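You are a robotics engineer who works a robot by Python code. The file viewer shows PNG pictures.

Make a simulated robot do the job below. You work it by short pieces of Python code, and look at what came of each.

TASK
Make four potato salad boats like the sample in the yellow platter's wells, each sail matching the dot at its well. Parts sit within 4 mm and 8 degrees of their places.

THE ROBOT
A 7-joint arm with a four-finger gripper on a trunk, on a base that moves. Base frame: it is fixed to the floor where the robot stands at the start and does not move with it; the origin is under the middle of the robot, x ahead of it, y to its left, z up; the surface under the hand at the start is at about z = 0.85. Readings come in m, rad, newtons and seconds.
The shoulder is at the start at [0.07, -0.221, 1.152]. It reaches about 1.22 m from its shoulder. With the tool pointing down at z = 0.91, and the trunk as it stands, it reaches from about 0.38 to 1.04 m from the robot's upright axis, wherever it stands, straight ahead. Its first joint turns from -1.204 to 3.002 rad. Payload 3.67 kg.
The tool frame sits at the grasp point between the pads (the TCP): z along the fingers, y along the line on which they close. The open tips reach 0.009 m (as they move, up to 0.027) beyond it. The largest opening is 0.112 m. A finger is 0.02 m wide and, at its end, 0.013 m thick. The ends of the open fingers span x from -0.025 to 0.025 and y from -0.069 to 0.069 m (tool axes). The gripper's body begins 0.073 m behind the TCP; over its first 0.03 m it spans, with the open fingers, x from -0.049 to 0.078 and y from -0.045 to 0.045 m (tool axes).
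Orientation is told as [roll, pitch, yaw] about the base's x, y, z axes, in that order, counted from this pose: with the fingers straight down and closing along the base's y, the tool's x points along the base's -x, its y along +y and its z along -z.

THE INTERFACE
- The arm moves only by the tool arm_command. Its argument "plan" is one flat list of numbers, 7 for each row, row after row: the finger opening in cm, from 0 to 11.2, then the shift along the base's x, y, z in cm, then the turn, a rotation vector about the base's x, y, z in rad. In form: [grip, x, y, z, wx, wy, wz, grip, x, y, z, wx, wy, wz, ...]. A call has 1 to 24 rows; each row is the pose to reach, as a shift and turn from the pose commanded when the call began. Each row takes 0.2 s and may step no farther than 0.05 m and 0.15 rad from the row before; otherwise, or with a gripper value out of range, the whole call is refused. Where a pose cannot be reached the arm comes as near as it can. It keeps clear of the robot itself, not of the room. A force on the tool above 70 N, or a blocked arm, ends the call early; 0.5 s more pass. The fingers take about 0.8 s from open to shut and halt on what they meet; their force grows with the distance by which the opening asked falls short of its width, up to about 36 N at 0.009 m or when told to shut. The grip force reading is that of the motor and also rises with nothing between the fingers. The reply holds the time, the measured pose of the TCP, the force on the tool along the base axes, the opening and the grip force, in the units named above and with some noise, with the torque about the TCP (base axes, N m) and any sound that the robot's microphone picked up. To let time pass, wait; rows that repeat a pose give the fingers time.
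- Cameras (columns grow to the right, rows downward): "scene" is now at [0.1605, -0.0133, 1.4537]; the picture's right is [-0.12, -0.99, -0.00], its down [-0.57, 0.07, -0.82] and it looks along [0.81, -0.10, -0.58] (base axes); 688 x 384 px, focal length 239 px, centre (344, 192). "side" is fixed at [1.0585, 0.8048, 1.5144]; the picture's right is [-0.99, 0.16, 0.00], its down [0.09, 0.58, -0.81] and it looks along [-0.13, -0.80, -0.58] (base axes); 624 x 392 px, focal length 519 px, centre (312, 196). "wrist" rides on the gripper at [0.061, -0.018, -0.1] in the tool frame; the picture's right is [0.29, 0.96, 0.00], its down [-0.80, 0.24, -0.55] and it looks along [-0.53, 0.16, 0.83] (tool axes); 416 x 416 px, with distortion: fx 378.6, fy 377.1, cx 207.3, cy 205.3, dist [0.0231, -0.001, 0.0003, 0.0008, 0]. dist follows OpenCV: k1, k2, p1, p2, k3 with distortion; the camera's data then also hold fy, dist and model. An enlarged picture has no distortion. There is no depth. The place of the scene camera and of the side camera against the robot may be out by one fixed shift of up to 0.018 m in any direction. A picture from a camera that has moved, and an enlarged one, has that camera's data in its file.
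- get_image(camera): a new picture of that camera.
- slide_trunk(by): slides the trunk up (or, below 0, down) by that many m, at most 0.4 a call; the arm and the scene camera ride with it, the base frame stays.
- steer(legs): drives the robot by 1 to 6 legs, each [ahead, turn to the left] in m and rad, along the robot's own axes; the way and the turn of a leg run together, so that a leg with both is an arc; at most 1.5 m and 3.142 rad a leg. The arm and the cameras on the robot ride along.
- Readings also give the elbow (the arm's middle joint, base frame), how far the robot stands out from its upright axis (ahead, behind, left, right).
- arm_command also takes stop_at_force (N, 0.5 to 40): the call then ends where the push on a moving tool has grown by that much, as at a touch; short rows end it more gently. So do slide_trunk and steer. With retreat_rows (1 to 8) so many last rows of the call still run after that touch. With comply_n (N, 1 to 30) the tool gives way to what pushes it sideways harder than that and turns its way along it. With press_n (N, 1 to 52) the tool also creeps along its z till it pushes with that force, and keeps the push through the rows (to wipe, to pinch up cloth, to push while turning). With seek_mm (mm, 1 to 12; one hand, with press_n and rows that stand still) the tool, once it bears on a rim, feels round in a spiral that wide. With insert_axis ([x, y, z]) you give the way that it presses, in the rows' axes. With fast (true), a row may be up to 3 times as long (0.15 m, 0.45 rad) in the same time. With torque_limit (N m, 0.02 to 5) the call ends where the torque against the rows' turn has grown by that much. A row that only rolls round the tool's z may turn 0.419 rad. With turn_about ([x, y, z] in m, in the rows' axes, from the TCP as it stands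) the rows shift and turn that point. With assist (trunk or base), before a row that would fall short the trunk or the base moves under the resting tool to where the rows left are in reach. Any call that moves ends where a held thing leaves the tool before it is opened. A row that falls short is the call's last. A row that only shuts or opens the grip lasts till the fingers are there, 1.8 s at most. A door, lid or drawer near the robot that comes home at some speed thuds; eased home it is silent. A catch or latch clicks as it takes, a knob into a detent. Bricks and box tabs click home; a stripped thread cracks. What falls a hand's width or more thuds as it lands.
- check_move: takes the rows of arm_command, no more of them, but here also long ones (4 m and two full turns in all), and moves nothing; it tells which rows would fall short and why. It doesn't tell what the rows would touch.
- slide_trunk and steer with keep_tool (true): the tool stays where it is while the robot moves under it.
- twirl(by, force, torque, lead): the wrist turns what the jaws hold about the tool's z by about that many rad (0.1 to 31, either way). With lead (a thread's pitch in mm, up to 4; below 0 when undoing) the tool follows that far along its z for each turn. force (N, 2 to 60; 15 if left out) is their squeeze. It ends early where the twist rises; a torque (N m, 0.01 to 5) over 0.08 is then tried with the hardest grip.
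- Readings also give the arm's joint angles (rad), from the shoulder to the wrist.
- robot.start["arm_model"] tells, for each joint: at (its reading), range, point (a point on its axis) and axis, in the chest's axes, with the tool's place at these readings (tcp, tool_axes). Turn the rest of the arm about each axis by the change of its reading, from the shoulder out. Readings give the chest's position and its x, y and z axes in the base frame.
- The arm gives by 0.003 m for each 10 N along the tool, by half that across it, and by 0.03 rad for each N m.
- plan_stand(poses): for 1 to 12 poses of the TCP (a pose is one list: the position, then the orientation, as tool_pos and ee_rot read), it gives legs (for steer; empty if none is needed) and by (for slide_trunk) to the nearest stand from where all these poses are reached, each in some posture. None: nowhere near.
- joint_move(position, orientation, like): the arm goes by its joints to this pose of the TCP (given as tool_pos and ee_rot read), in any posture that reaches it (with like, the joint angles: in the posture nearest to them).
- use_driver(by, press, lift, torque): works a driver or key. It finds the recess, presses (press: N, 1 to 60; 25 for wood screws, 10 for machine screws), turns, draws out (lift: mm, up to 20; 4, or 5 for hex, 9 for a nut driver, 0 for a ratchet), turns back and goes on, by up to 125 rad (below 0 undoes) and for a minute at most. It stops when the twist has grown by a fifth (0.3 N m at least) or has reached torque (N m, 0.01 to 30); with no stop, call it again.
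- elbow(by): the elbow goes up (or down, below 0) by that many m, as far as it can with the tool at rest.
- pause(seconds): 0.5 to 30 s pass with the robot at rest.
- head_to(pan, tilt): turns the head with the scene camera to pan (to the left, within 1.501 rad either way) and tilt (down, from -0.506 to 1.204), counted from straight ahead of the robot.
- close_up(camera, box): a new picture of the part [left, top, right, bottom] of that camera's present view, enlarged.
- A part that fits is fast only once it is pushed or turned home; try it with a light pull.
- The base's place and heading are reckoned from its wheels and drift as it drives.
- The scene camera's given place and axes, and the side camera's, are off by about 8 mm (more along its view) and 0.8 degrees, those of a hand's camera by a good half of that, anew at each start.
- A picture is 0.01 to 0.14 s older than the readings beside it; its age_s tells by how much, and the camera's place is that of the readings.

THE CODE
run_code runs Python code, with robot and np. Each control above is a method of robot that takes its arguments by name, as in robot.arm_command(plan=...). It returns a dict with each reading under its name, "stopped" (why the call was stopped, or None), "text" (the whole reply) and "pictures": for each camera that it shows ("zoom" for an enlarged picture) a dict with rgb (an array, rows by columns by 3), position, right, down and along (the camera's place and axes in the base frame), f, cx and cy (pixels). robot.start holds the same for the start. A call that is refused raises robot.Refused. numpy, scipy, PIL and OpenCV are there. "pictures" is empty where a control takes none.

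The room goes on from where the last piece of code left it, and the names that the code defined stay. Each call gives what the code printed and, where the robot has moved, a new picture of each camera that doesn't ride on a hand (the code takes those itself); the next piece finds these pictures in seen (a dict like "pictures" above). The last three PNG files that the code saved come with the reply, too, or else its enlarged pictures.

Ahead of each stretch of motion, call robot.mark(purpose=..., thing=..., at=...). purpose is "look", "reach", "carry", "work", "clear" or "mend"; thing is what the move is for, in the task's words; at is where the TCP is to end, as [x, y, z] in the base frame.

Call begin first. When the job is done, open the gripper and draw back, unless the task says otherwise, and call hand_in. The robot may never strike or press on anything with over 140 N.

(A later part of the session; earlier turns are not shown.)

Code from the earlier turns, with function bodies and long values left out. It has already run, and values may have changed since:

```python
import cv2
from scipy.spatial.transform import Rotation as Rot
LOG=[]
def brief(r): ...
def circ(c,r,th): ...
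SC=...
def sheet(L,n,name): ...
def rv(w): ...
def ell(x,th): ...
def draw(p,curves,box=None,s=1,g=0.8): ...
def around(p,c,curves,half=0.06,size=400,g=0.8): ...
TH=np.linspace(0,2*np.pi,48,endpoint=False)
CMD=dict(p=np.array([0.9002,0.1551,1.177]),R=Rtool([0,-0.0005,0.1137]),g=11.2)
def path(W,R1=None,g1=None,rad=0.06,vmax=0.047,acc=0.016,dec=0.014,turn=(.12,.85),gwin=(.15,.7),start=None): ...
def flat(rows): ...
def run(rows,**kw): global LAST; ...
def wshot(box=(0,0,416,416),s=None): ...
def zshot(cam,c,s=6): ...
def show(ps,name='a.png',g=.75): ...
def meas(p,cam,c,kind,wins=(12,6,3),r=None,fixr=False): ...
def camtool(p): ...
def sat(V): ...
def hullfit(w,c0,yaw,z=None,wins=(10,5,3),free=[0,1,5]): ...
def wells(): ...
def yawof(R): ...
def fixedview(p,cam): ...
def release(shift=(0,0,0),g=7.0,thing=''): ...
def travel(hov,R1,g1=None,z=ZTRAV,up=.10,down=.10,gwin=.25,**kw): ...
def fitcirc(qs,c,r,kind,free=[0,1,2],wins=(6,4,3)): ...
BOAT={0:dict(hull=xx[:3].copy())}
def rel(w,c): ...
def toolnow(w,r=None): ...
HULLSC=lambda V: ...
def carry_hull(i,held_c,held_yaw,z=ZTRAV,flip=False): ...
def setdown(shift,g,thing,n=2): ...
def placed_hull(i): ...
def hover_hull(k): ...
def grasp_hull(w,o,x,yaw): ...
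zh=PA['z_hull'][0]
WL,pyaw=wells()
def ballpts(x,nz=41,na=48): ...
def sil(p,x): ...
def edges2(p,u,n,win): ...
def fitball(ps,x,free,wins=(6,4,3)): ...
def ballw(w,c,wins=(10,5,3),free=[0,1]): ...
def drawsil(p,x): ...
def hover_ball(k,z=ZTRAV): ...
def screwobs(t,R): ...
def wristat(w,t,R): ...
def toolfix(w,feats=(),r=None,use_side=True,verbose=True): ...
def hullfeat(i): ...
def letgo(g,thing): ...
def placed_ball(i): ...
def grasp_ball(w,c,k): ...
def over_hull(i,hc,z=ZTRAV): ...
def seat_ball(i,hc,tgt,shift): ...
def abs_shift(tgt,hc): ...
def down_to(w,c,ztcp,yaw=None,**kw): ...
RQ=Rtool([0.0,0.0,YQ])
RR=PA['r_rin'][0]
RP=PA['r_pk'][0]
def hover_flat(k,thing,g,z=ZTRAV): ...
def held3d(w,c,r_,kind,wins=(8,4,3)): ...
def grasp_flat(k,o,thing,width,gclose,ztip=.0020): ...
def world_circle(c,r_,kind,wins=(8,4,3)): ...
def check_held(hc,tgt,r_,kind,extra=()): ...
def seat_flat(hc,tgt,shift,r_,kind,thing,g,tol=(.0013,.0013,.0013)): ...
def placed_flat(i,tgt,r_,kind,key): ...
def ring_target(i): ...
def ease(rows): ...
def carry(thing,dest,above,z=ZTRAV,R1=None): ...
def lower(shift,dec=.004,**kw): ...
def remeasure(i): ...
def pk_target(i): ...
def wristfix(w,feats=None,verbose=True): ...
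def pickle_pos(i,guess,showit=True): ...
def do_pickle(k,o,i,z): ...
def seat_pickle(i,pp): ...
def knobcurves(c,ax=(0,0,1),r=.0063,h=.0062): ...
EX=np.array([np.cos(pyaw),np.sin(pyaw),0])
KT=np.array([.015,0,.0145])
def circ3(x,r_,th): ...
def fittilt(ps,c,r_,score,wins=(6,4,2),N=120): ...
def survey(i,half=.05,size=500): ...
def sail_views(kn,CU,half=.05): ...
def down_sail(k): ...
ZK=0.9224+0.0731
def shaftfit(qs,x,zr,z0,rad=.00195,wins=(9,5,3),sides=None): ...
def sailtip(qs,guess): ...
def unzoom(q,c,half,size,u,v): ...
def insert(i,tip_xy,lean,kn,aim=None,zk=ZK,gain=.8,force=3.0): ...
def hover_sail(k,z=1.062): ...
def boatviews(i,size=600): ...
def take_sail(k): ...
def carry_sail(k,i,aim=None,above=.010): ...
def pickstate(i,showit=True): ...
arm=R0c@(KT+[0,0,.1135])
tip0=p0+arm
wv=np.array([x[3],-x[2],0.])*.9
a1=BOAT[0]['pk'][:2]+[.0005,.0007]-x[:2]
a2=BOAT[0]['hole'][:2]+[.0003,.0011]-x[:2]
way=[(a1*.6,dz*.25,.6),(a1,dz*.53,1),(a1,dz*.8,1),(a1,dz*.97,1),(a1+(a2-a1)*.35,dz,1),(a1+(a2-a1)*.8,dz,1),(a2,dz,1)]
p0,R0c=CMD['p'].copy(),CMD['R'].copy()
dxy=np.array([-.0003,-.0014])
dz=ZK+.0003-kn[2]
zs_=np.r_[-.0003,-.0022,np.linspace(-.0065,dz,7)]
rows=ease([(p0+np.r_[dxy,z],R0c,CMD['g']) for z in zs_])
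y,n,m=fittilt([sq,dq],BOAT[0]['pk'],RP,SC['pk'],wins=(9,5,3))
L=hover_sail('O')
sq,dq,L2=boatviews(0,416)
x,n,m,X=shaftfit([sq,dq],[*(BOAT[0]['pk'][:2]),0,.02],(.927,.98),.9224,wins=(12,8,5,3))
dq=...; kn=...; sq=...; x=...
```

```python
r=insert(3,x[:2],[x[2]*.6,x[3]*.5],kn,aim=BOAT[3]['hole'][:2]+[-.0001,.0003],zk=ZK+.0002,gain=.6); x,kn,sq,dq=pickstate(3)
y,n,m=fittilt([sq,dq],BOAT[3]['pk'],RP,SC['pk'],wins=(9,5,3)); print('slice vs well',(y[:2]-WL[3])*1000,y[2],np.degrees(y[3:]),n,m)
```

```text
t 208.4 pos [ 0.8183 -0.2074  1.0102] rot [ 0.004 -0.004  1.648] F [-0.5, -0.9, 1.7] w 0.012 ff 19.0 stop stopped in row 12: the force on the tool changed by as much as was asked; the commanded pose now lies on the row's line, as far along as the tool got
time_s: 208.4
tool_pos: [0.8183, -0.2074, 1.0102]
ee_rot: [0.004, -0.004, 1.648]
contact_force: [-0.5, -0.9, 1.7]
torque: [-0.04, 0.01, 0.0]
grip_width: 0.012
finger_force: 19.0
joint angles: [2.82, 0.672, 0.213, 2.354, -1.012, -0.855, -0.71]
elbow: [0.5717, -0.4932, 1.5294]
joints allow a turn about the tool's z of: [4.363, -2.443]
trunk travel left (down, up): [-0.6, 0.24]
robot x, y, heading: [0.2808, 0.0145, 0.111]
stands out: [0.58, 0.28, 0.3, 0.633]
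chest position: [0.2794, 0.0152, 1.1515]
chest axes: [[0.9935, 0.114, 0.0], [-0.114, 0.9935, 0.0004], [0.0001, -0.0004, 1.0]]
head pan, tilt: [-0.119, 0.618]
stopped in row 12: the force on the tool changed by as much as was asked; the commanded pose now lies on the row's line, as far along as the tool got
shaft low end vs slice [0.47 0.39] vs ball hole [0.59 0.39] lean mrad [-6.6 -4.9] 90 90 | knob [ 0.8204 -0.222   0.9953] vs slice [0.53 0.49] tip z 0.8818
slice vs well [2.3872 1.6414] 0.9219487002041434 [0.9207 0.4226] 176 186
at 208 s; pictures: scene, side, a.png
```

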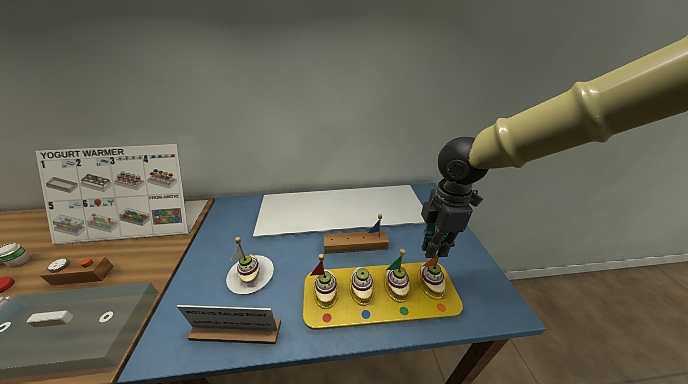

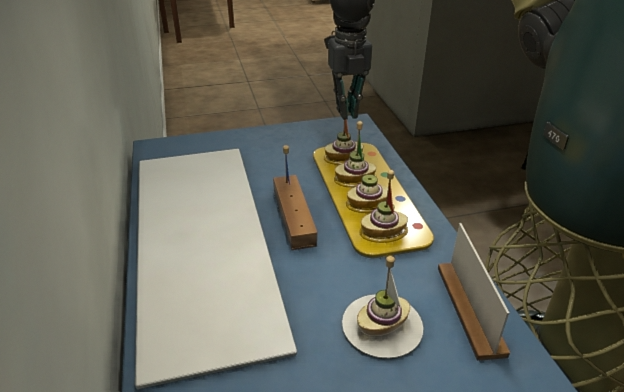

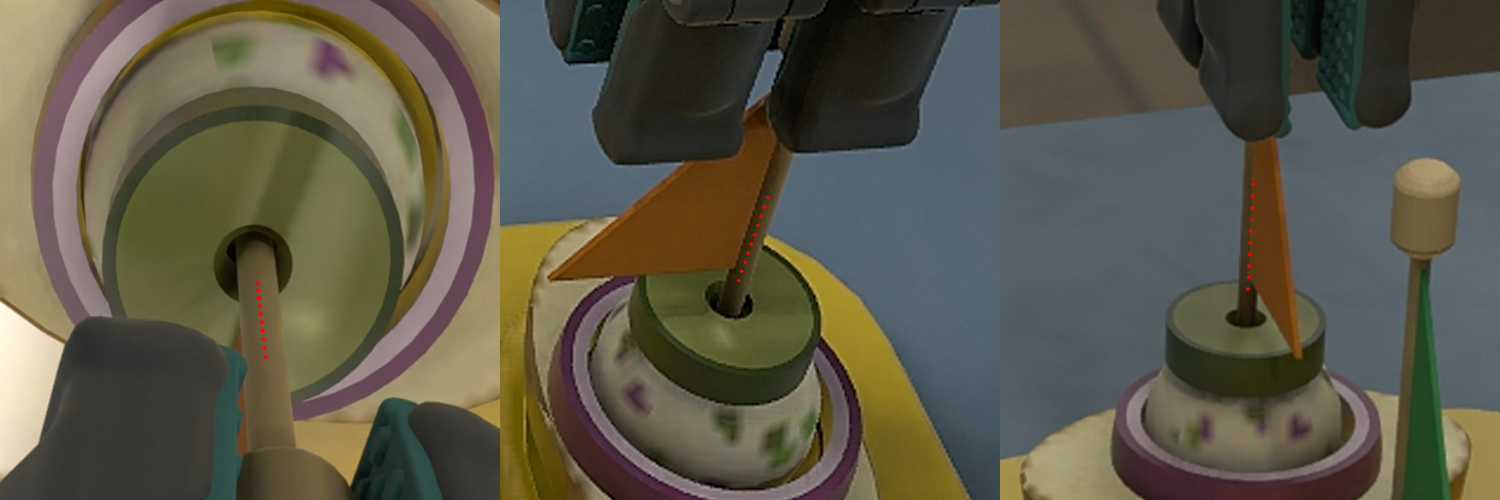

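```python
prev=LOG[-2]; R0c=rv(np.array([-.0101*.5,.010*.6,0.]))@(rv(.012*EX)@RQ)
print(Rot.from_matrix(CMD['R']@R0c.T).as_rotvec()*1000)
CMD.update(p=CMD['p']-np.array([.0005,.0008,0.0003]),R=R0c)
p0=CMD['p'].copy(); sh=np.array([-.0018,-.0017,.0002])
robot.mark(purpose='mend',thing='orange sail with its ball and slice',at=list(map(float,p0+sh)))
r=run([(p0+sh*f,R0c,CMD['g']) for f in(.4,.85,1)]); x,kn,sq,dq=pickstate(3)
for key,r_ in(('pk',RP),('ring',RR)):
    y,n,m=fittilt([sq,dq],BOAT[3][key],r_,SC[key],wins=(9,5,3)); print(key,'vs well',(y[:2]-WL[3])*1000,y[2],np.degrees(y[3:]),n,m)
print('shaft vs well',(x[:2]-WL[3])*1000)
```

```text
[-3.233  -2.6267  0.3768]
t 209.3 pos [ 0.8174 -0.2085  1.0099] rot [ 0.003 -0.004  1.648] F [0.5, 0.7, 1.1] w 0.012 ff 19.1 stop None
   err mm [ 1.4  1.4 -0.2] mrad [-3.2 -3.6  0.4]
    ["joints allow a turn about the tool's z of: [4.363, -2.443]"]
shaft low end vs slice [-1.14 -0.47] vs ball hole [-1.02 -0.47] lean mrad [ -7.9 -13.7] 82 90 | knob [ 0.8187 -0.2231  0.9952] vs slice [-1.13 -0.63] tip z 0.8817
pk vs well [1.39   0.8585] 0.9222698995230173 [0.8695 0.4599] 175 182
ring vs well [0.8151 0.7186] 0.8985167029894086 [0.1809 0.1883] 181 182
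shaft vs well [0.483  0.5405]
at 209 s; pictures: scene, side, a.png
```

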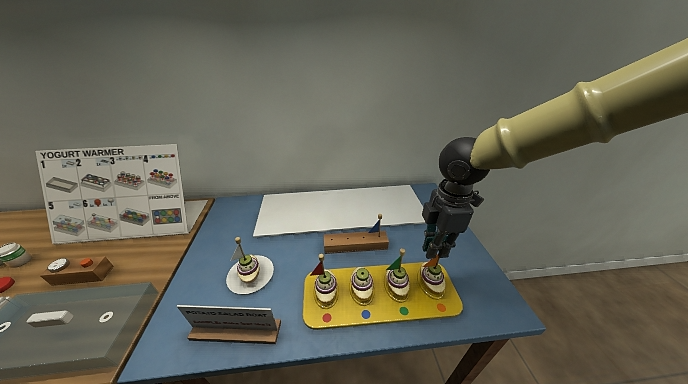

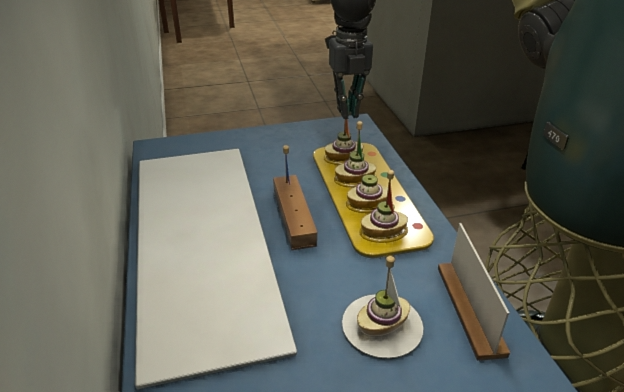

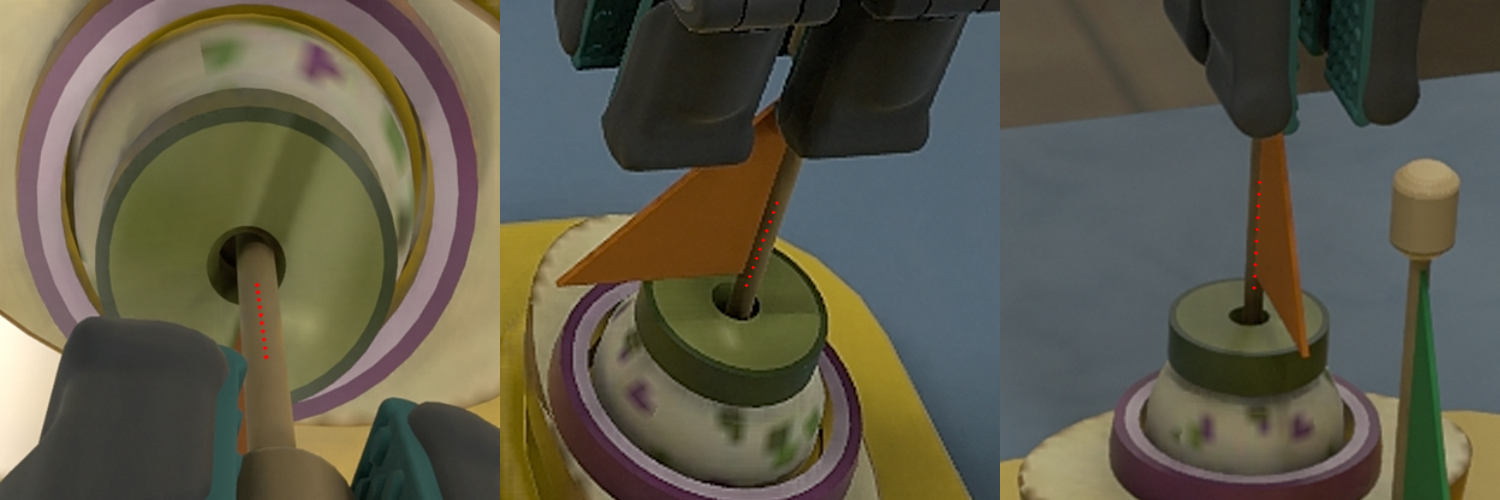

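```python
letgo(3.8,'orange sail'); L=hover_sail('B'); sq,dq,L2=boatviews(3,416); sheet(L[:1]+L2,3,'b.png')
x,n,m,X=shaftfit([sq,dq],[*(WL[3]+[.0008,.0015]),0,.02],(.927,.98),.9224,wins=(12,8,5,3)); print('orange shaft vs well',(x[:2]-WL[3])*1000,'lean deg',np.degrees(x[2:]),n,m)
if take_sail('B'):
    r=carry_sail('B',1); x,kn,sq,dq=pickstate(1)
```

```text
t 210.1 pos [ 0.8166 -0.2089  1.0093] rot [ 0.002 -0.004  1.646] F [0.6, -0.7, -0.3] w 0.0373 ff 0.1 stop None
   err mm [ 0.6  1.  -0.8] mrad [-3.1 -4.6 -1.6]
    ['mean force: [0.24, 0.21, 0.25]', "joints allow a turn about the tool's z of: [4.363, -2.443]"]
10 every row is in reach
t 212.5 pos [ 0.9665 -0.0805  1.0098] rot [0.002 0.041 1.649] F [0.4, -0.9, -0.6] w 0.0326 ff 0.0 stop None
   err mm [1.  1.8 0.3] mrad [-1.2  1.9  1.2]
    ["joints allow a turn about the tool's z of: [3.316, -2.443]"]
knob in tool [0.0158 0.0002 0.042 ]
orange shaft vs well [1.0059 1.5032] lean deg [-0.4522  3.5895] 59 59
t 213.5 pos [ 0.967  -0.0831  0.9816] rot [0.002 0.041 1.647] F [0.8, 0.0, -0.3] w 0.0326 ff 0.1 stop None
   err mm [ 1.5  0.7 -0.3] mrad [-1.1  1.9 -0.8]
    ["joints allow a turn about the tool's z of: [3.316, -2.443]"]
knob in tool [0.015  0.0004 0.0143]
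t 214.8 pos [ 0.9671 -0.083   0.9814] rot [0.001 0.04  1.648] F [0.7, -0.1, -0.5] w 0.0118 ff 18.9 stop None
   err mm [ 1.6  0.8 -0.5] mrad [-0.1  1.   0.3]
    ['mean force: [-0.14, 0.11, 0.01]', "joints allow a turn about the tool's z of: [3.316, -2.443]"]
12 every row is in reach
t 217.5 pos [ 0.8035 -0.0218  1.0583] rot [ 0.001 -0.011  1.647] F [0.5, -0.3, 1.0] w 0.0118 ff 18.6 stop None
   err mm [-0.1  0.5 -0.9] mrad [-1.1  0.9 -0.7]
    ["joints allow a turn about the tool's z of: [2.793, -2.793]"]
shaft low end vs slice [-1.78  0.49] vs ball hole [-1.51  0.47] lean mrad [ 8.8 -3.5] 90 90 | knob [ 0.8052 -0.0365  1.0433] vs slice [-0.62 -0.23] tip z 0.9298
at 218 s; pictures: scene, side, b.png, a.png
```

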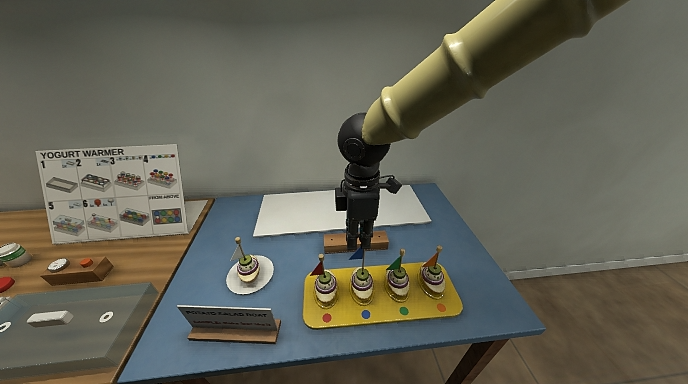

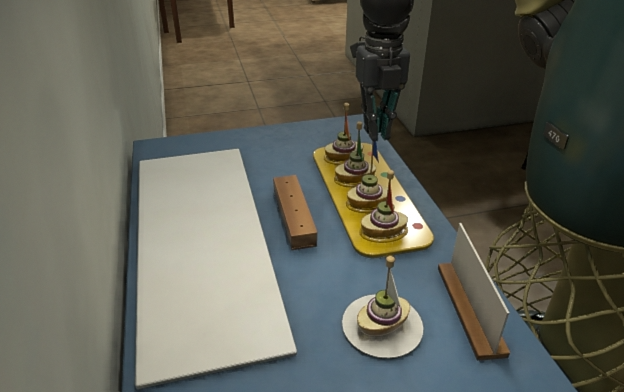

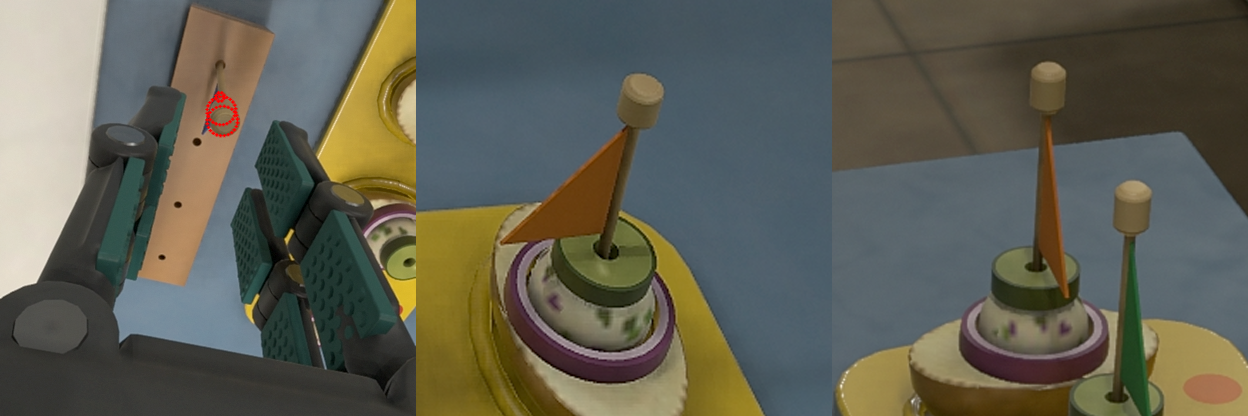

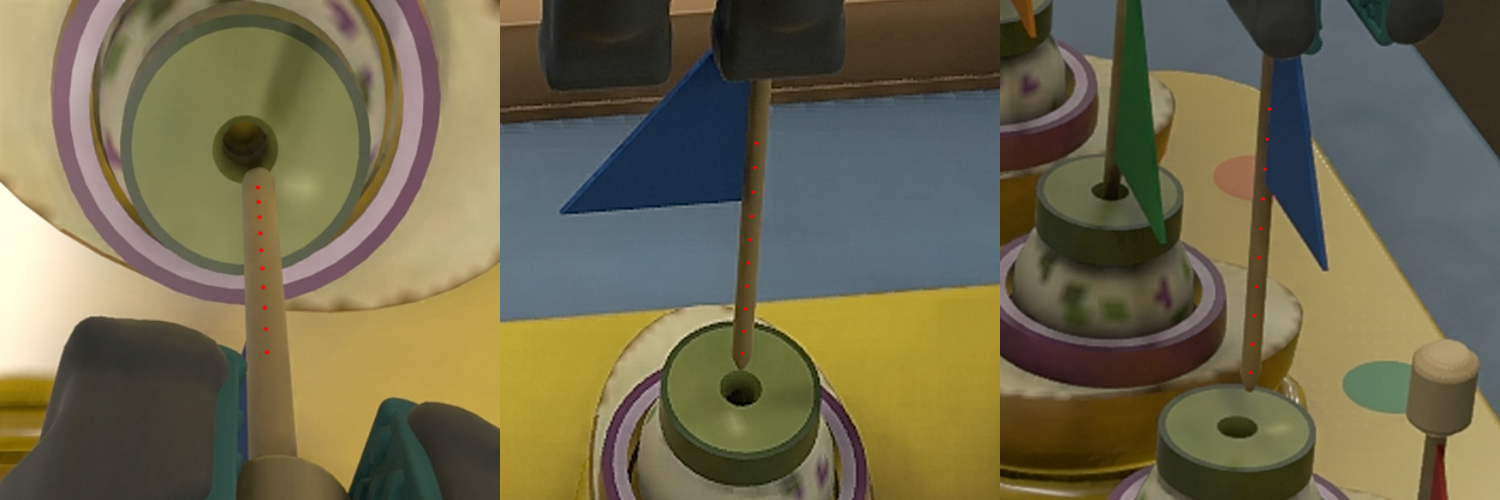

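```python
_ins=insert
def insert(i,tip_xy,lean,kn,aim,zk=ZK,gain=.8,force=3.0):
    wv=np.array([lean[1],-lean[0],0.]); p0,R0_=CMD['p'].copy(),CMD['R'].copy(); arm=R0_@(KT+[0,0,.1135]); tip0=p0+arm
    dz=zk-kn[2]; dxy=(aim-tip_xy)*gain; n=max(3,int(np.ceil(abs(dz)/.0049))); rows=[]
    for k in range(1,n+1):
        f=min(1,k/1.5); Rk=rv(wv*f); rows.append((tip0+np.r_[dxy*f,dz*k/n]-Rk@arm,Rk@R0_,CMD['g']))
    robot.mark(purpose='work',thing='blue sail',at=list(map(float,rows[-1][0])))
    r=run(ease(rows),stop_at_force=force)
    if r['stopped']: CMD.update(p=np.r_[rows[-1][0][:2],r['tool_pos'][2]-.0003],R=rows[-1][1])
    return r
r=insert(1,x[:2],[x[2]*.7,x[3]*.3],kn,aim=BOAT[1]['hole'][:2]+[-.0003,.0003],zk=ZK+.0008,gain=.7); x,kn,sq,dq=pickstate(1)
y,n,m=fittilt([sq,dq],BOAT[1]['pk'],RP,SC['pk'],wins=(9,5,3)); print('slice vs well',(y[:2]-WL[1])*1000,y[2],np.degrees(y[3:]),n,m,'shaft vs well',(x[:2]-WL[1])*1000)
```

```text
t 219.9 pos [ 0.8058 -0.0233  1.011 ] rot [-0.004 -0.013  1.647] F [-0.9, 0.3, -1.0] w 0.0118 ff 18.6 stop None
   err mm [ 2.1 -1.  -1.1] mrad [ 2.4  2.2 -0.7]
    ["joints allow a turn about the tool's z of: [2.967, -2.793]"]
shaft low end vs slice [ 0.93 -0.22] vs ball hole [ 1.2  -0.25] lean mrad [4.  1.6] 73 73 | knob [ 0.8071 -0.0368  0.9966] vs slice [ 1.29 -0.54] tip z 0.8831
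slice vs well [1.9486 0.6043] 0.9221996448943444 [-0.0295  0.0503] 189 192 shaft vs well [ 2.8842 -0.1588]
at 220 s; pictures: scene, side, a.png
```

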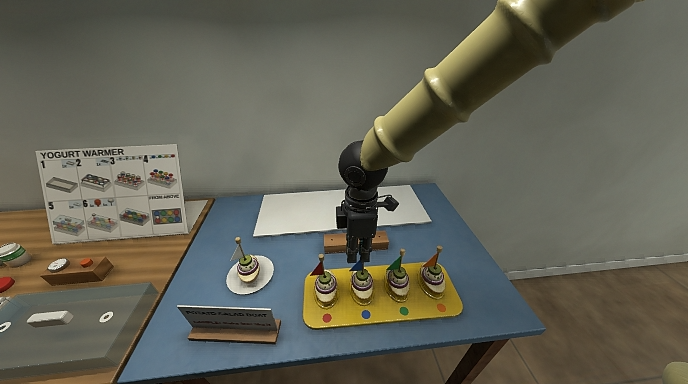

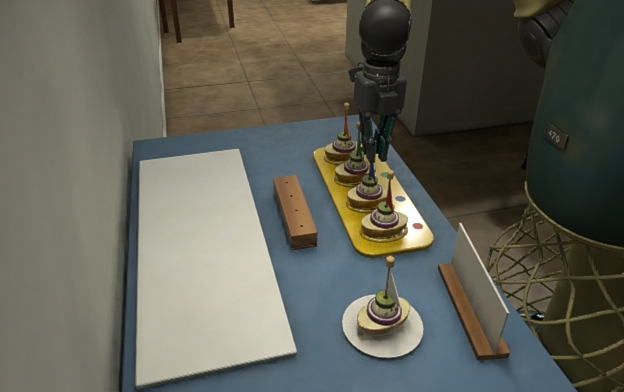

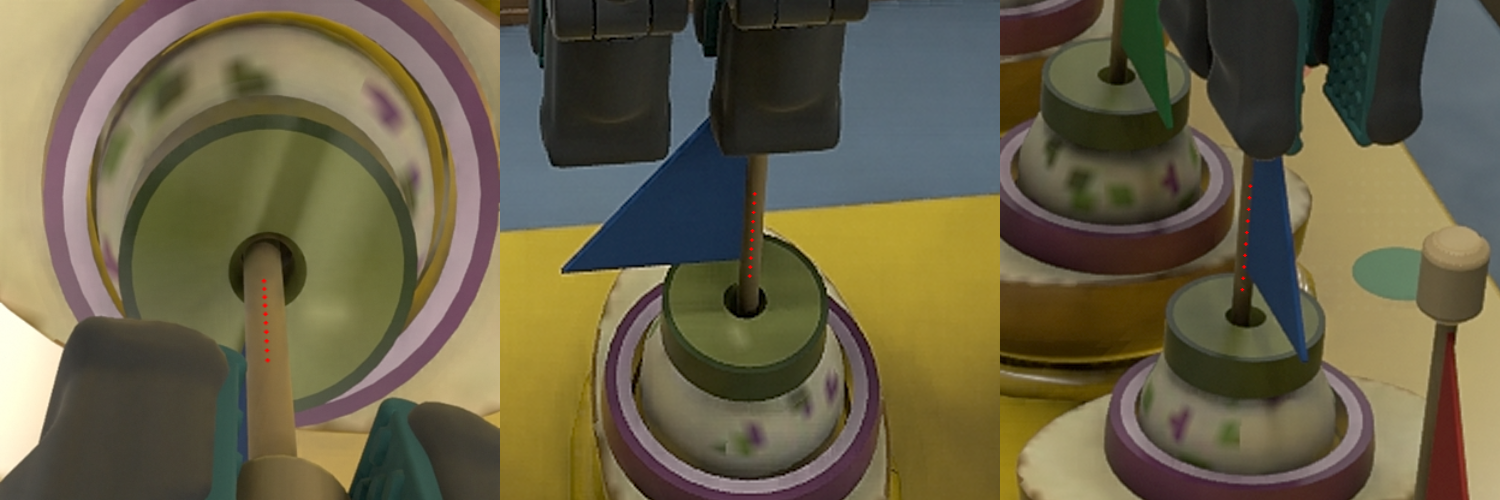

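```python
p0,R0c=CMD['p'].copy(),CMD['R'].copy(); sh=np.array([-.0019,.0005,-.0009])
robot.mark(purpose='work',thing='blue sail',at=list(map(float,p0+sh)))
r=run([(p0+sh*np.array([f,f,g]),R0c,CMD['g']) for f,g in((.5,.1),(.9,.6),(1,1))]); x,kn,sq,dq=pickstate(1)
y,n,m=fittilt([sq,dq],BOAT[1]['pk'],RP,SC['pk'],wins=(9,5,3)); print('slice vs well',(y[:2]-WL[1])*1000,y[2],np.degrees(y[3:]),n,m,'shaft vs well',(x[:2]-WL[1])*1000)
```

```text
t 220.6 pos [ 0.8035 -0.0204  1.0121] rot [-0.006 -0.012  1.648] F [0.1, -0.3, 1.1] w 0.0118 ff 18.3 stop None
   err mm [1.7 1.4 0.9] mrad [1.5 0.2 0.3]
    ["joints allow a turn about the tool's z of: [2.967, -2.793]"]
shaft low end vs slice [-1.29  0.86] vs ball hole [-1.02  0.83] lean mrad [-5.9  5. ] 87 87 | knob [ 0.8045 -0.0356  0.997 ] vs slice [-1.25  0.61] tip z 0.8835
slice vs well [1.0961 1.2149] 0.9223162815737564 [0.357  0.1377] 183 186 shaft vs well [0.6719 0.9221]
at 221 s; pictures: scene, side, a.png
```

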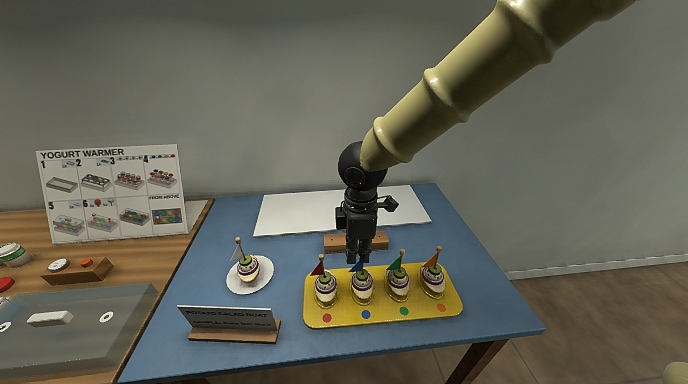

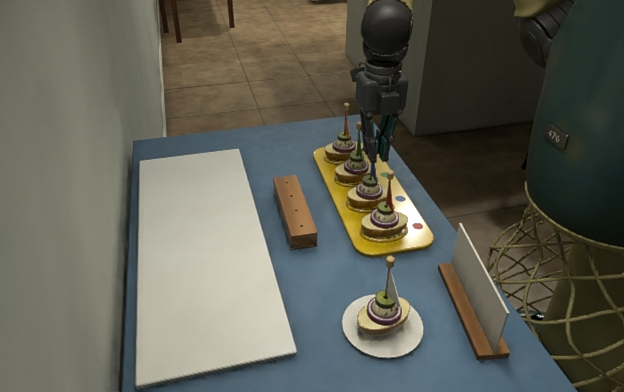

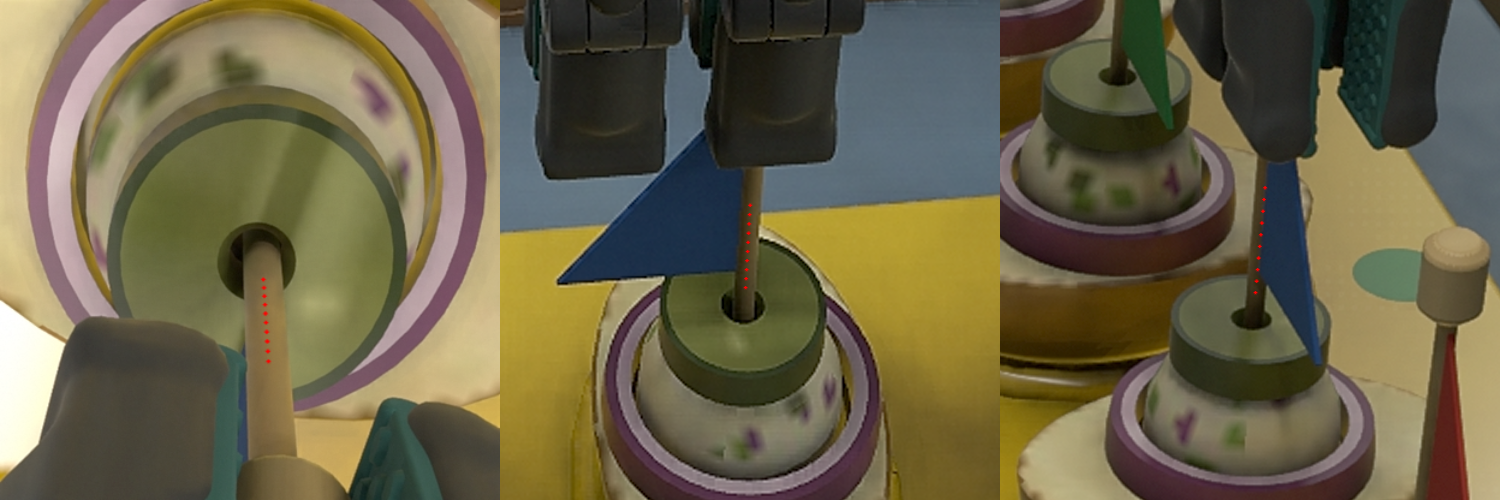

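```python
letgo(3.8,'blue sail'); p0=CMD['p'].copy(); end=np.array([0.90,-0.03,1.16])
robot.mark(purpose='clear',thing='potato salad boats',at=list(map(float,end)))
r=run(path([[p0[0],p0[1],1.11],end],RQ,11.2,rad=[(.06,.08)],gwin=(.35,1),acc=.014))
def final(i):
    sq,dq,CU=survey(i); sq,dq,L=boatviews(i,450)
    x,n,m,X=shaftfit([sq,dq],[*(WL[i]+[.0005,.001]),0,.03],(.927,.982),.9224,wins=(12,8,5,3))
    at=lambda z:np.round((x[:2]+x[2:]*(z-.9224)-WL[i])*1000,1)
    g=np.r_[x[:2]+x[2:]*.01+.036*np.array([-np.sin(pyaw),np.cos(pyaw)]),.9315]; (st,e),obs=sailtip([(sq,'s'),(dq,'d')],g); d=st[:2]-(x[:2]+x[2:]*(st[2]-.9224))
    print('   mast: point',at(.882),'slice',at(.9224),'mid',at(.942),'knob',at(.9955),'lean',np.round(np.degrees(x[2:]),1),n,m,'| sail yaw deg',round(np.degrees(np.arctan2(d[1],d[0])-np.pi/2-pyaw),1),'tip z',round(st[2],4),np.round(e*1000,1))
    return L
LL=[final(i) for i in range(4)]; sheet([l[0] for l in LL]+[l[1] for l in LL],4,'a.png')
```

```text
t 221.2 pos [ 0.8023 -0.0213  1.0112] rot [-0.006 -0.012  1.648] F [-0.5, -0.4, -0.6] w 0.0386 ff 0.1 stop None
   err mm [ 0.5  0.5 -0. ] mrad [1.5 0.2 0.3]
    ['mean force: [-0.11, -0.14, 0.37]', "joints allow a turn about the tool's z of: [2.967, -2.793]"]
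t 223.3 pos [ 0.8987 -0.0291  1.1603] rot [0.001 0.    1.648] F [-0.4, -0.8, -0.3] w 0.1116 ff 0.1 stop None
   err mm [-1.3  0.9  0.3] mrad [-0.1  1.   0.3]
    ["joints allow a turn about the tool's z of: [2.793, -2.618]"]
0 pk vs well mm [1.38 0.88] z 0.9224 tilt deg [0.1 0.2] 187 188
0 ring vs well mm [ 1.55 -0.31] z 0.8985 tilt deg [0.  0.1] 186 187
   hull outline vs well [ 0.01 -0.06] yaw -0.1 [84, 114, 0.548422722345763]
   mast: point [ 1.1 -0.5] slice [1.  1.5] mid [0.9 2.4] knob [0.8 5. ] lean [-0.1  2.8] 55 57 | sail yaw deg -1.1 tip z 0.931 [0.6 0.6]
1 pk vs well mm [1.2  1.17] z 0.9223 tilt deg [0.2 0.1] 186 187
1 ring vs well mm [1.19 0.36] z 0.8985 tilt deg [0.1 0.2] 187 189
   hull outline vs well [-0.05  0.51] yaw -0.6 [88, 112, 0.555141820768412]
   mast: point [ 1.  -0.1] slice [1.7 2.3] mid [2.  3.5] knob [2.9 6.6] lean [0.9 3.4] 60 60 | sail yaw deg 0.6 tip z 0.9306 [0.3 0.3]
2 pk vs well mm [-0.23 -0.5 ] z 0.9222 tilt deg [0.3 0.1] 179 182
2 ring vs well mm [0.01 0.11] z 0.8984 tilt deg [0.1 0.1] 183 191
   hull outline vs well [1.01 0.53] yaw 0.9 [67, 121, 1.0740956016027134]
   mast: point [ 0.2 -0.4] slice [-0.   0.7] mid [-0.2  1.2] knob [-0.5  2.7] lean [-0.4  1.5] 54 56 | sail yaw deg -0.4 tip z 0.9316 [0.6 0.6]
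3 pk vs well mm [1.29 0.83] z 0.9223 tilt deg [0.6 0.6] 175 180
3 ring vs well mm [0.75 0.62] z 0.8984 tilt deg [0.2 0.2] 181 185
   hull outline vs well [-0.44  0.46] yaw -0.4 [82, 114, 0.6027480626633861]
   mast: point [ 1.3 -0.6] slice [1.  1.9] mid [0.9 3.1] knob [0.6 6.3] lean [-0.4  3.5] 57 59 | sail yaw deg 0.2 tip z 0.9299 [0.3 0.3]
at 223 s; pictures: scene, side, a.png
```

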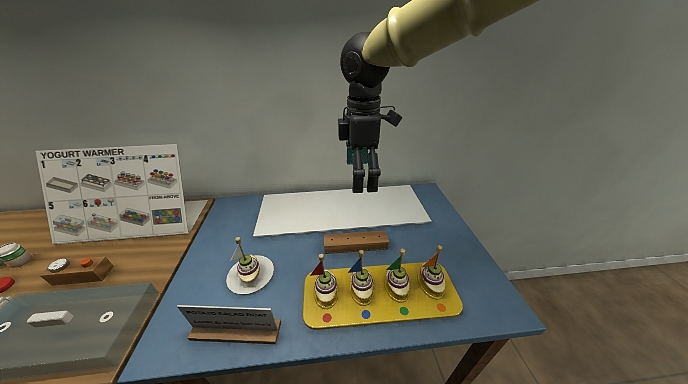

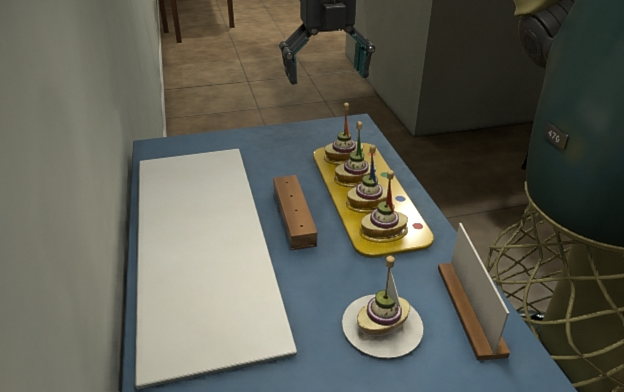

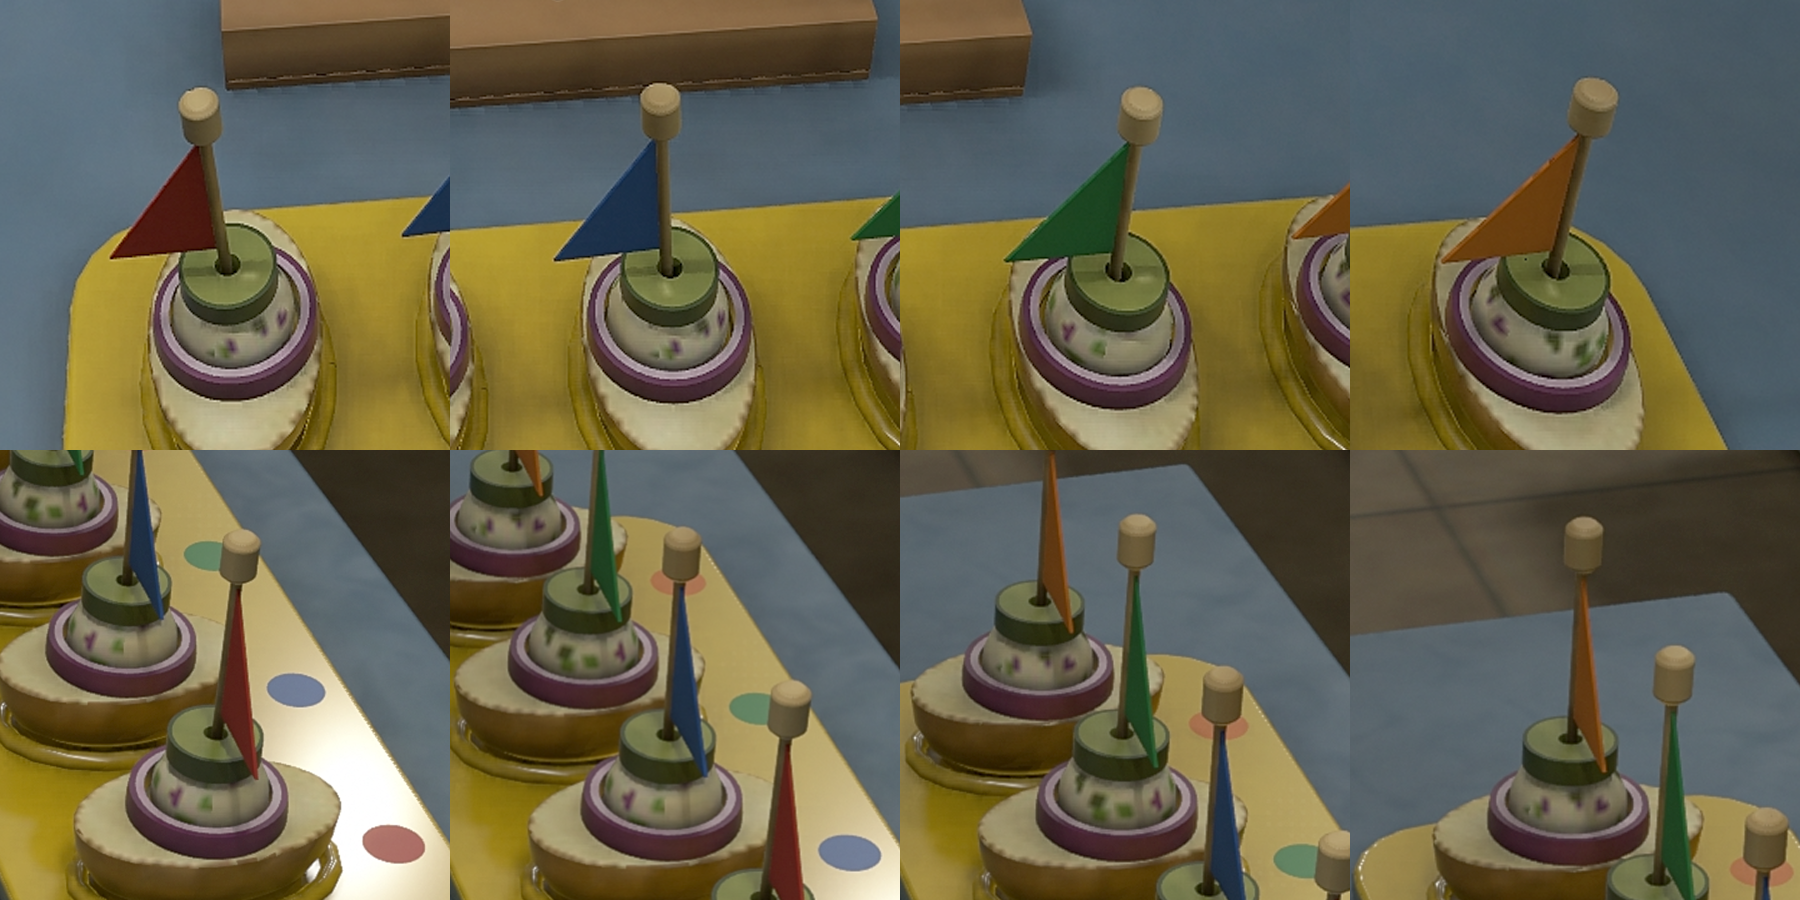

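```python
def mast(i):
    sq,dq,L=boatviews(i,450); x,n,m,X=shaftfit([sq,dq],[*(WL[i]+[.0005,.001]),0,.02],(.927,.982),.9224,wins=(12,8,5,3)); return x,L
MX={i:mast(i)[0] for i in(0,1,3)}; COL={0:'red sail',1:'blue sail',2:'green sail',3:'orange sail'}
def regrip(i,first=False):
    x=MX[i]; kn=np.r_[x[:2]+x[2:]*(.9953-.9224),.9953]; Rg=rv([-x[3],x[2],0])@RQ; gp=kn-Rg@KT-np.array([.0012,.0010,.0003]); p0=CMD['p']
    robot.mark(purpose='mend',thing=COL[i],at=list(map(float,gp))); up=gp-Rg[:,2]*.062
    rows=path([up+[0,0,.02],gp],Rg,3.4,rad=[(.09,.04)],gwin=(0,1),dec=.008,turn=(0,.6)) if first else path([[p0[0],p0[1],up[2]],up,gp],Rg,3.4,rad=[(.035,.045),(.045,.03)],gwin=(.4,1),acc=.014,dec=.009)
    r=run(ease(rows)); w=wshot(); t,R=wristfix(w,verbose=False); kt=R.T@(kn-t); print('knob in tool',kt)
    if np.abs(kt-KT).max()>.003 or np.abs(r['contact_force']).max()>3: show([w]); return None
    r=run([(CMD['p'],CMD['R'],0.6)]); assert .0105<r['grip_width']<.0145
    return pickstate(i,False)
def upright(i,st):
    x,kn,_,_=st; m=MX[i]; ball=m[:2]+m[2:]*(.911-.9224); ball=ball-.00095*m[2:]/np.linalg.norm(m[2:])
    lean=(x[2:]+m[2:])/2; tipnow=x[:2]+lean*(.882-.9224); aim=ball+[-.0003,.0007]; want=np.array([0,-.012]); dl=lean-want
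    wv=np.array([dl[1],-dl[0],0.]); p0,R0_=CMD['p'].copy(),CMD['R'].copy(); arm=R0_@(KT+[0,0,.1135]); tip0=p0+arm; dxy=(aim-tipnow)*.8
    print('ball vs well',(ball-WL[i])*1000,'tip shift',dxy*1000,'turn',wv)
    way=[(.25,.0012),(.65,.0018),(.95,.0016),(1,.0008),(1,0),(1,-.0007),(1,-.0014),(1,-.0021)]
    rows=[(tip0+np.r_[dxy*f,z]-rv(wv*f)@arm,rv(wv*f)@R0_,CMD['g']) for f,z in way]
    r=run(rows[:3]); r=robot.arm_command(plan=flat(rows[3:]),stop_at_force=2.2); LOG.append(r); globals()['LAST']=r; brief(r)
    CMD.update(p=np.r_[rows[-1][0][:2],r['tool_pos'][2]-.0004] if r['stopped'] else rows[-1][0],R=rows[-1][1])
    x,kn,sq,dq=pickstate(i); y,n,m_=fittilt([sq,dq],BOAT[i]['pk'],RP,SC['pk'],wins=(9,5,3)); print('slice vs well',(y[:2]-WL[i])*1000,y[2],np.degrees(y[3:]),'shaft vs well',(x[:2]-WL[i])*1000)
    return r,x,kn
st=regrip(0,True)
if st: r,x,kn=upright(0,st)
```

```text
t 225.5 pos [0.7961 0.0782 1.0098] rot [0.003 0.052 1.647] F [-1.7, 1.5, 0.2] w 0.034 ff 0.1 stop None
   err mm [1.  1.1 1.1] mrad [-2.9  0.6 -0.8]
    ["joints allow a turn about the tool's z of: [2.094, -2.967]"]
knob in tool [0.015  0.0002 0.0149]
t 226.6 pos [0.7959 0.0777 1.0092] rot [0.003 0.052 1.647] F [-0.3, 0.1, 0.0] w 0.0122 ff 18.2 stop None
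   err mm [0.8 0.6 0.5] mrad [-2.9  0.6 -0.8]
    ['mean force: [-0.12, -0.24, 0.48]', "joints allow a turn about the tool's z of: [2.094, -2.967]"]
shaft low end vs slice [-0.6   0.11] vs ball hole [-0.08  1.47] lean mrad [-3.1 51.2] 87 87 | knob [0.7975 0.0616 0.9957] vs slice [-0.51  3.33] tip z 0.8822
ball vs well [ 1.0048 -0.0765] tip shift [-0.1332  1.3332] turn [0.0622 0.0023 0.    ]
t 227.6 pos [0.7974 0.0711 1.0116] rot [ 0.    -0.008  1.649] F [0.1, 0.3, -0.1] w 0.0122 ff 18.1 stop None
   err mm [2.2 0.3 0.2] mrad [-1.9 -0.   1.3]
    ["joints allow a turn about the tool's z of: [2.443, -2.967]"]
t 228.7 pos [0.7966 0.0715 1.0104] rot [ 0.    -0.008  1.649] F [-0.9, -0.5, 1.5] w 0.0122 ff 18.8 stop stopped in row 3: the force on the tool changed by as much as was asked; the commanded pose now lies on the row's line, as far along as the tool got
shaft low end vs slice [ 0.28 -0.98] vs ball hole [0.8  0.39] lean mrad [-7.2 -2.9] 89 90 | knob [0.7984 0.0562 0.9958] vs slice [ 0.44 -2.02] tip z 0.8823
slice vs well [1.247 0.942] 0.9220308037353487 [ 0.1868 -0.0352] shaft vs well [ 1.6596 -0.0986]
at 229 s; pictures: scene, side, a.png
```

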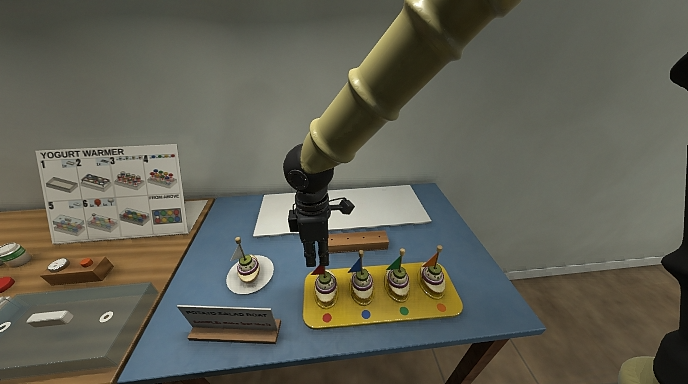

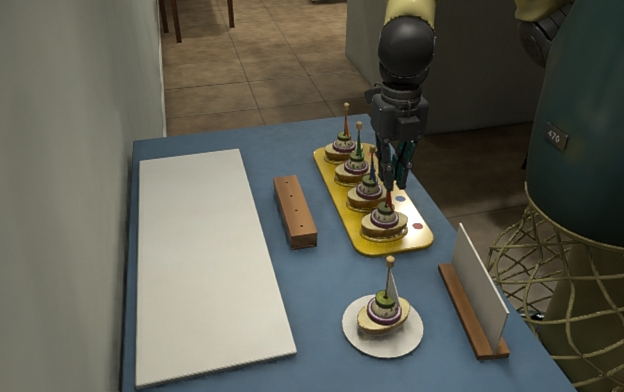

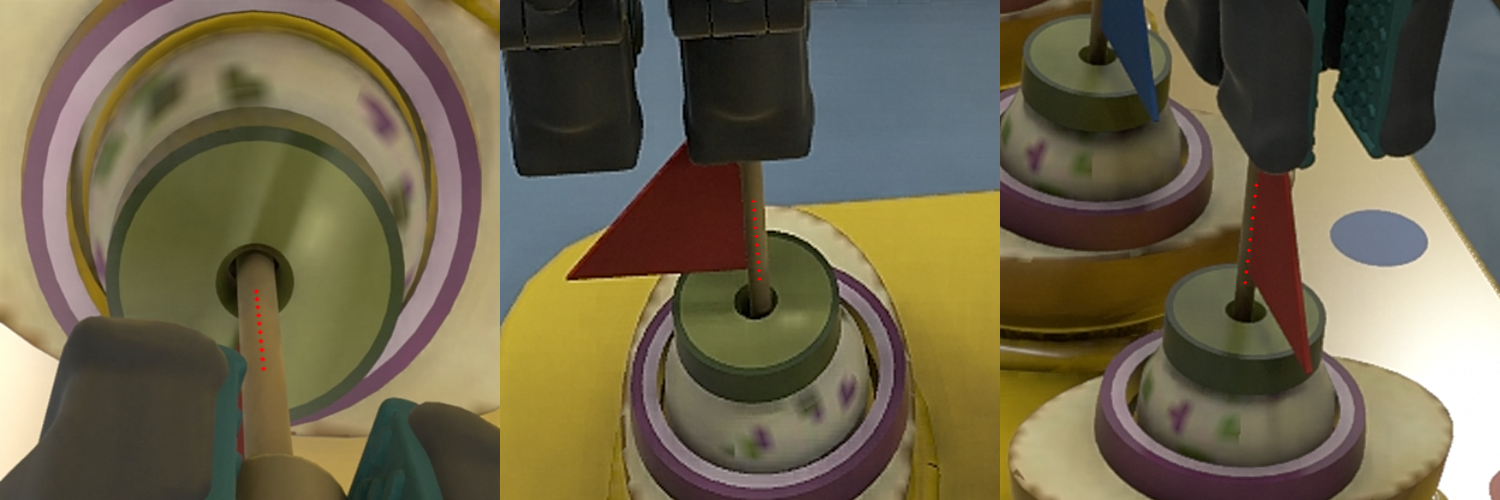

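```python
letgo(3.4,'red sail'); st=regrip(1)
def report(i):
    x,L=mast(i); at=lambda z:np.round((x[:2]+x[2:]*(z-.9224)-WL[i])*1000,1)
    print(COL[i],'point',at(.882),'slice',at(.9224),'mid',at(.942),'knob',at(.9955),'lean',np.round(np.degrees(x[2:]),1)); return L
sheet(report(0),2,'b.png')
```

```text
t 229.4 pos [0.7967 0.0713 1.0103] rot [ 0.    -0.016  1.649] F [-0.7, 1.0, 0.0] w 0.0346 ff 0.0 stop None
   err mm [1.5 0.9 0.3] mrad [2.9 0.5 1.3]
    ['mean force: [-0.2, -0.03, 0.49]', "joints allow a turn about the tool's z of: [2.443, -2.967]"]
t 231.3 pos [ 0.804  -0.0137  1.0097] rot [-0.08   0.068  1.646] F [0.4, -0.1, 0.0] w 0.0346 ff 0.1 stop None
   err mm [2.2 1.1 1.3] mrad [1.2 0.  1.1]
    ["joints allow a turn about the tool's z of: [2.443, -2.967]"]
knob in tool [0.0153 0.0011 0.0153]
t 232.5 pos [ 0.8041 -0.0135  1.0095] rot [-0.077  0.069  1.645] F [-0.2, -0.8, -0.3] w 0.012 ff 18.1 stop None
   err mm [2.3 1.3 1.1] mrad [ 0.   2.9 -0.1]
    ['mean force: [-0.57, -0.1, 0.06]', "joints allow a turn about the tool's z of: [2.443, -2.967]"]
shaft low end vs slice [ 2.42 12.75] vs ball hole [ 1.92 13.83] lean mrad [  53.5 -352. ] 28 47 | knob [ 0.8062 -0.029   0.9958] vs slice [1.21 6.17] tip z 0.8823
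red sail point [1.7 0.6] slice [0.3 1.1] mid [-0.4  1.4] knob [-2.3  2. ] lean [-2.   0.7]
at 233 s; pictures: scene, side, b.png
```

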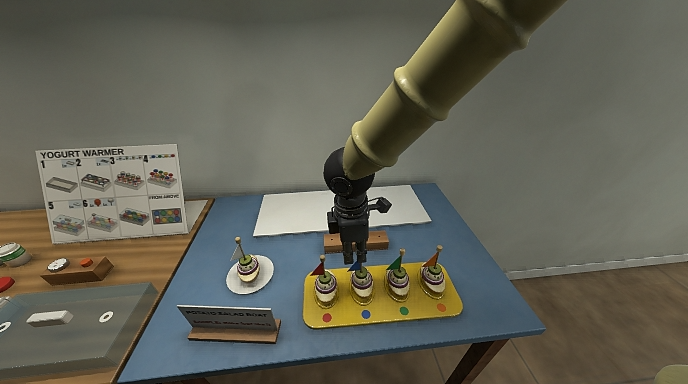

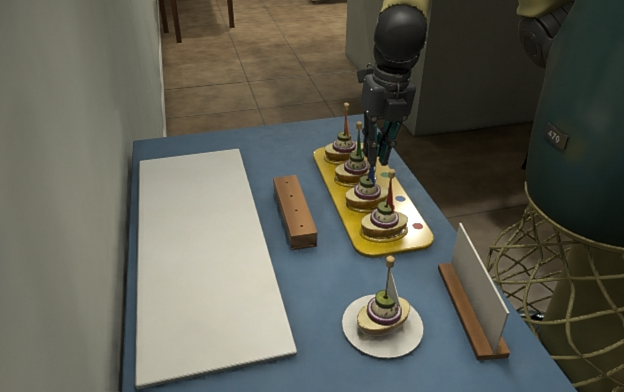

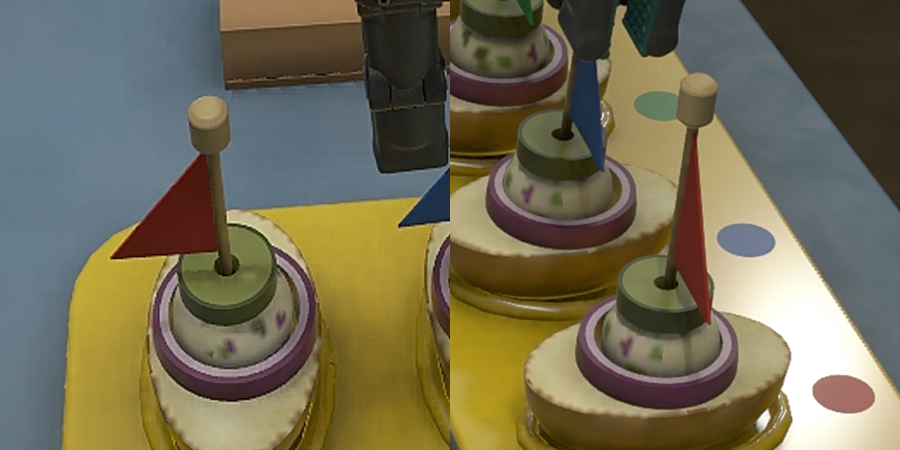

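```python
for i in MX: print(i,(MX[i][:2]-WL[i])*1000,MX[i][2:])
i=1; c=np.r_[WL[i],.915]; sq=fixedview(zshot('scene',c),'scene'); dq=fixedview(zshot('side',c),'side')
CU=[ell([*WL[i],zh,.0462,.0282,pyaw],TH),circ(np.r_[WL[i],.8985],RR,TH[::2]),circ(np.r_[WL[i],.9223],RP,TH[::2])]
w=wshot(); t,R=toolnow(w)
sheet([around(sq,c,CU,.065,600),around(dq,c,CU,.065,600),cv2.resize(draw(wristat(w,t,R),[]),(600,600))],3,'a.png')
```

```text
0 [0.9559 1.4337] [-0.0016  0.0492]
1 [7.7277 2.0414] [-0.0849  0.063 ]
3 [1.0105 1.8878] [-0.0057  0.0589]
at 233 s; pictures: a.png
```

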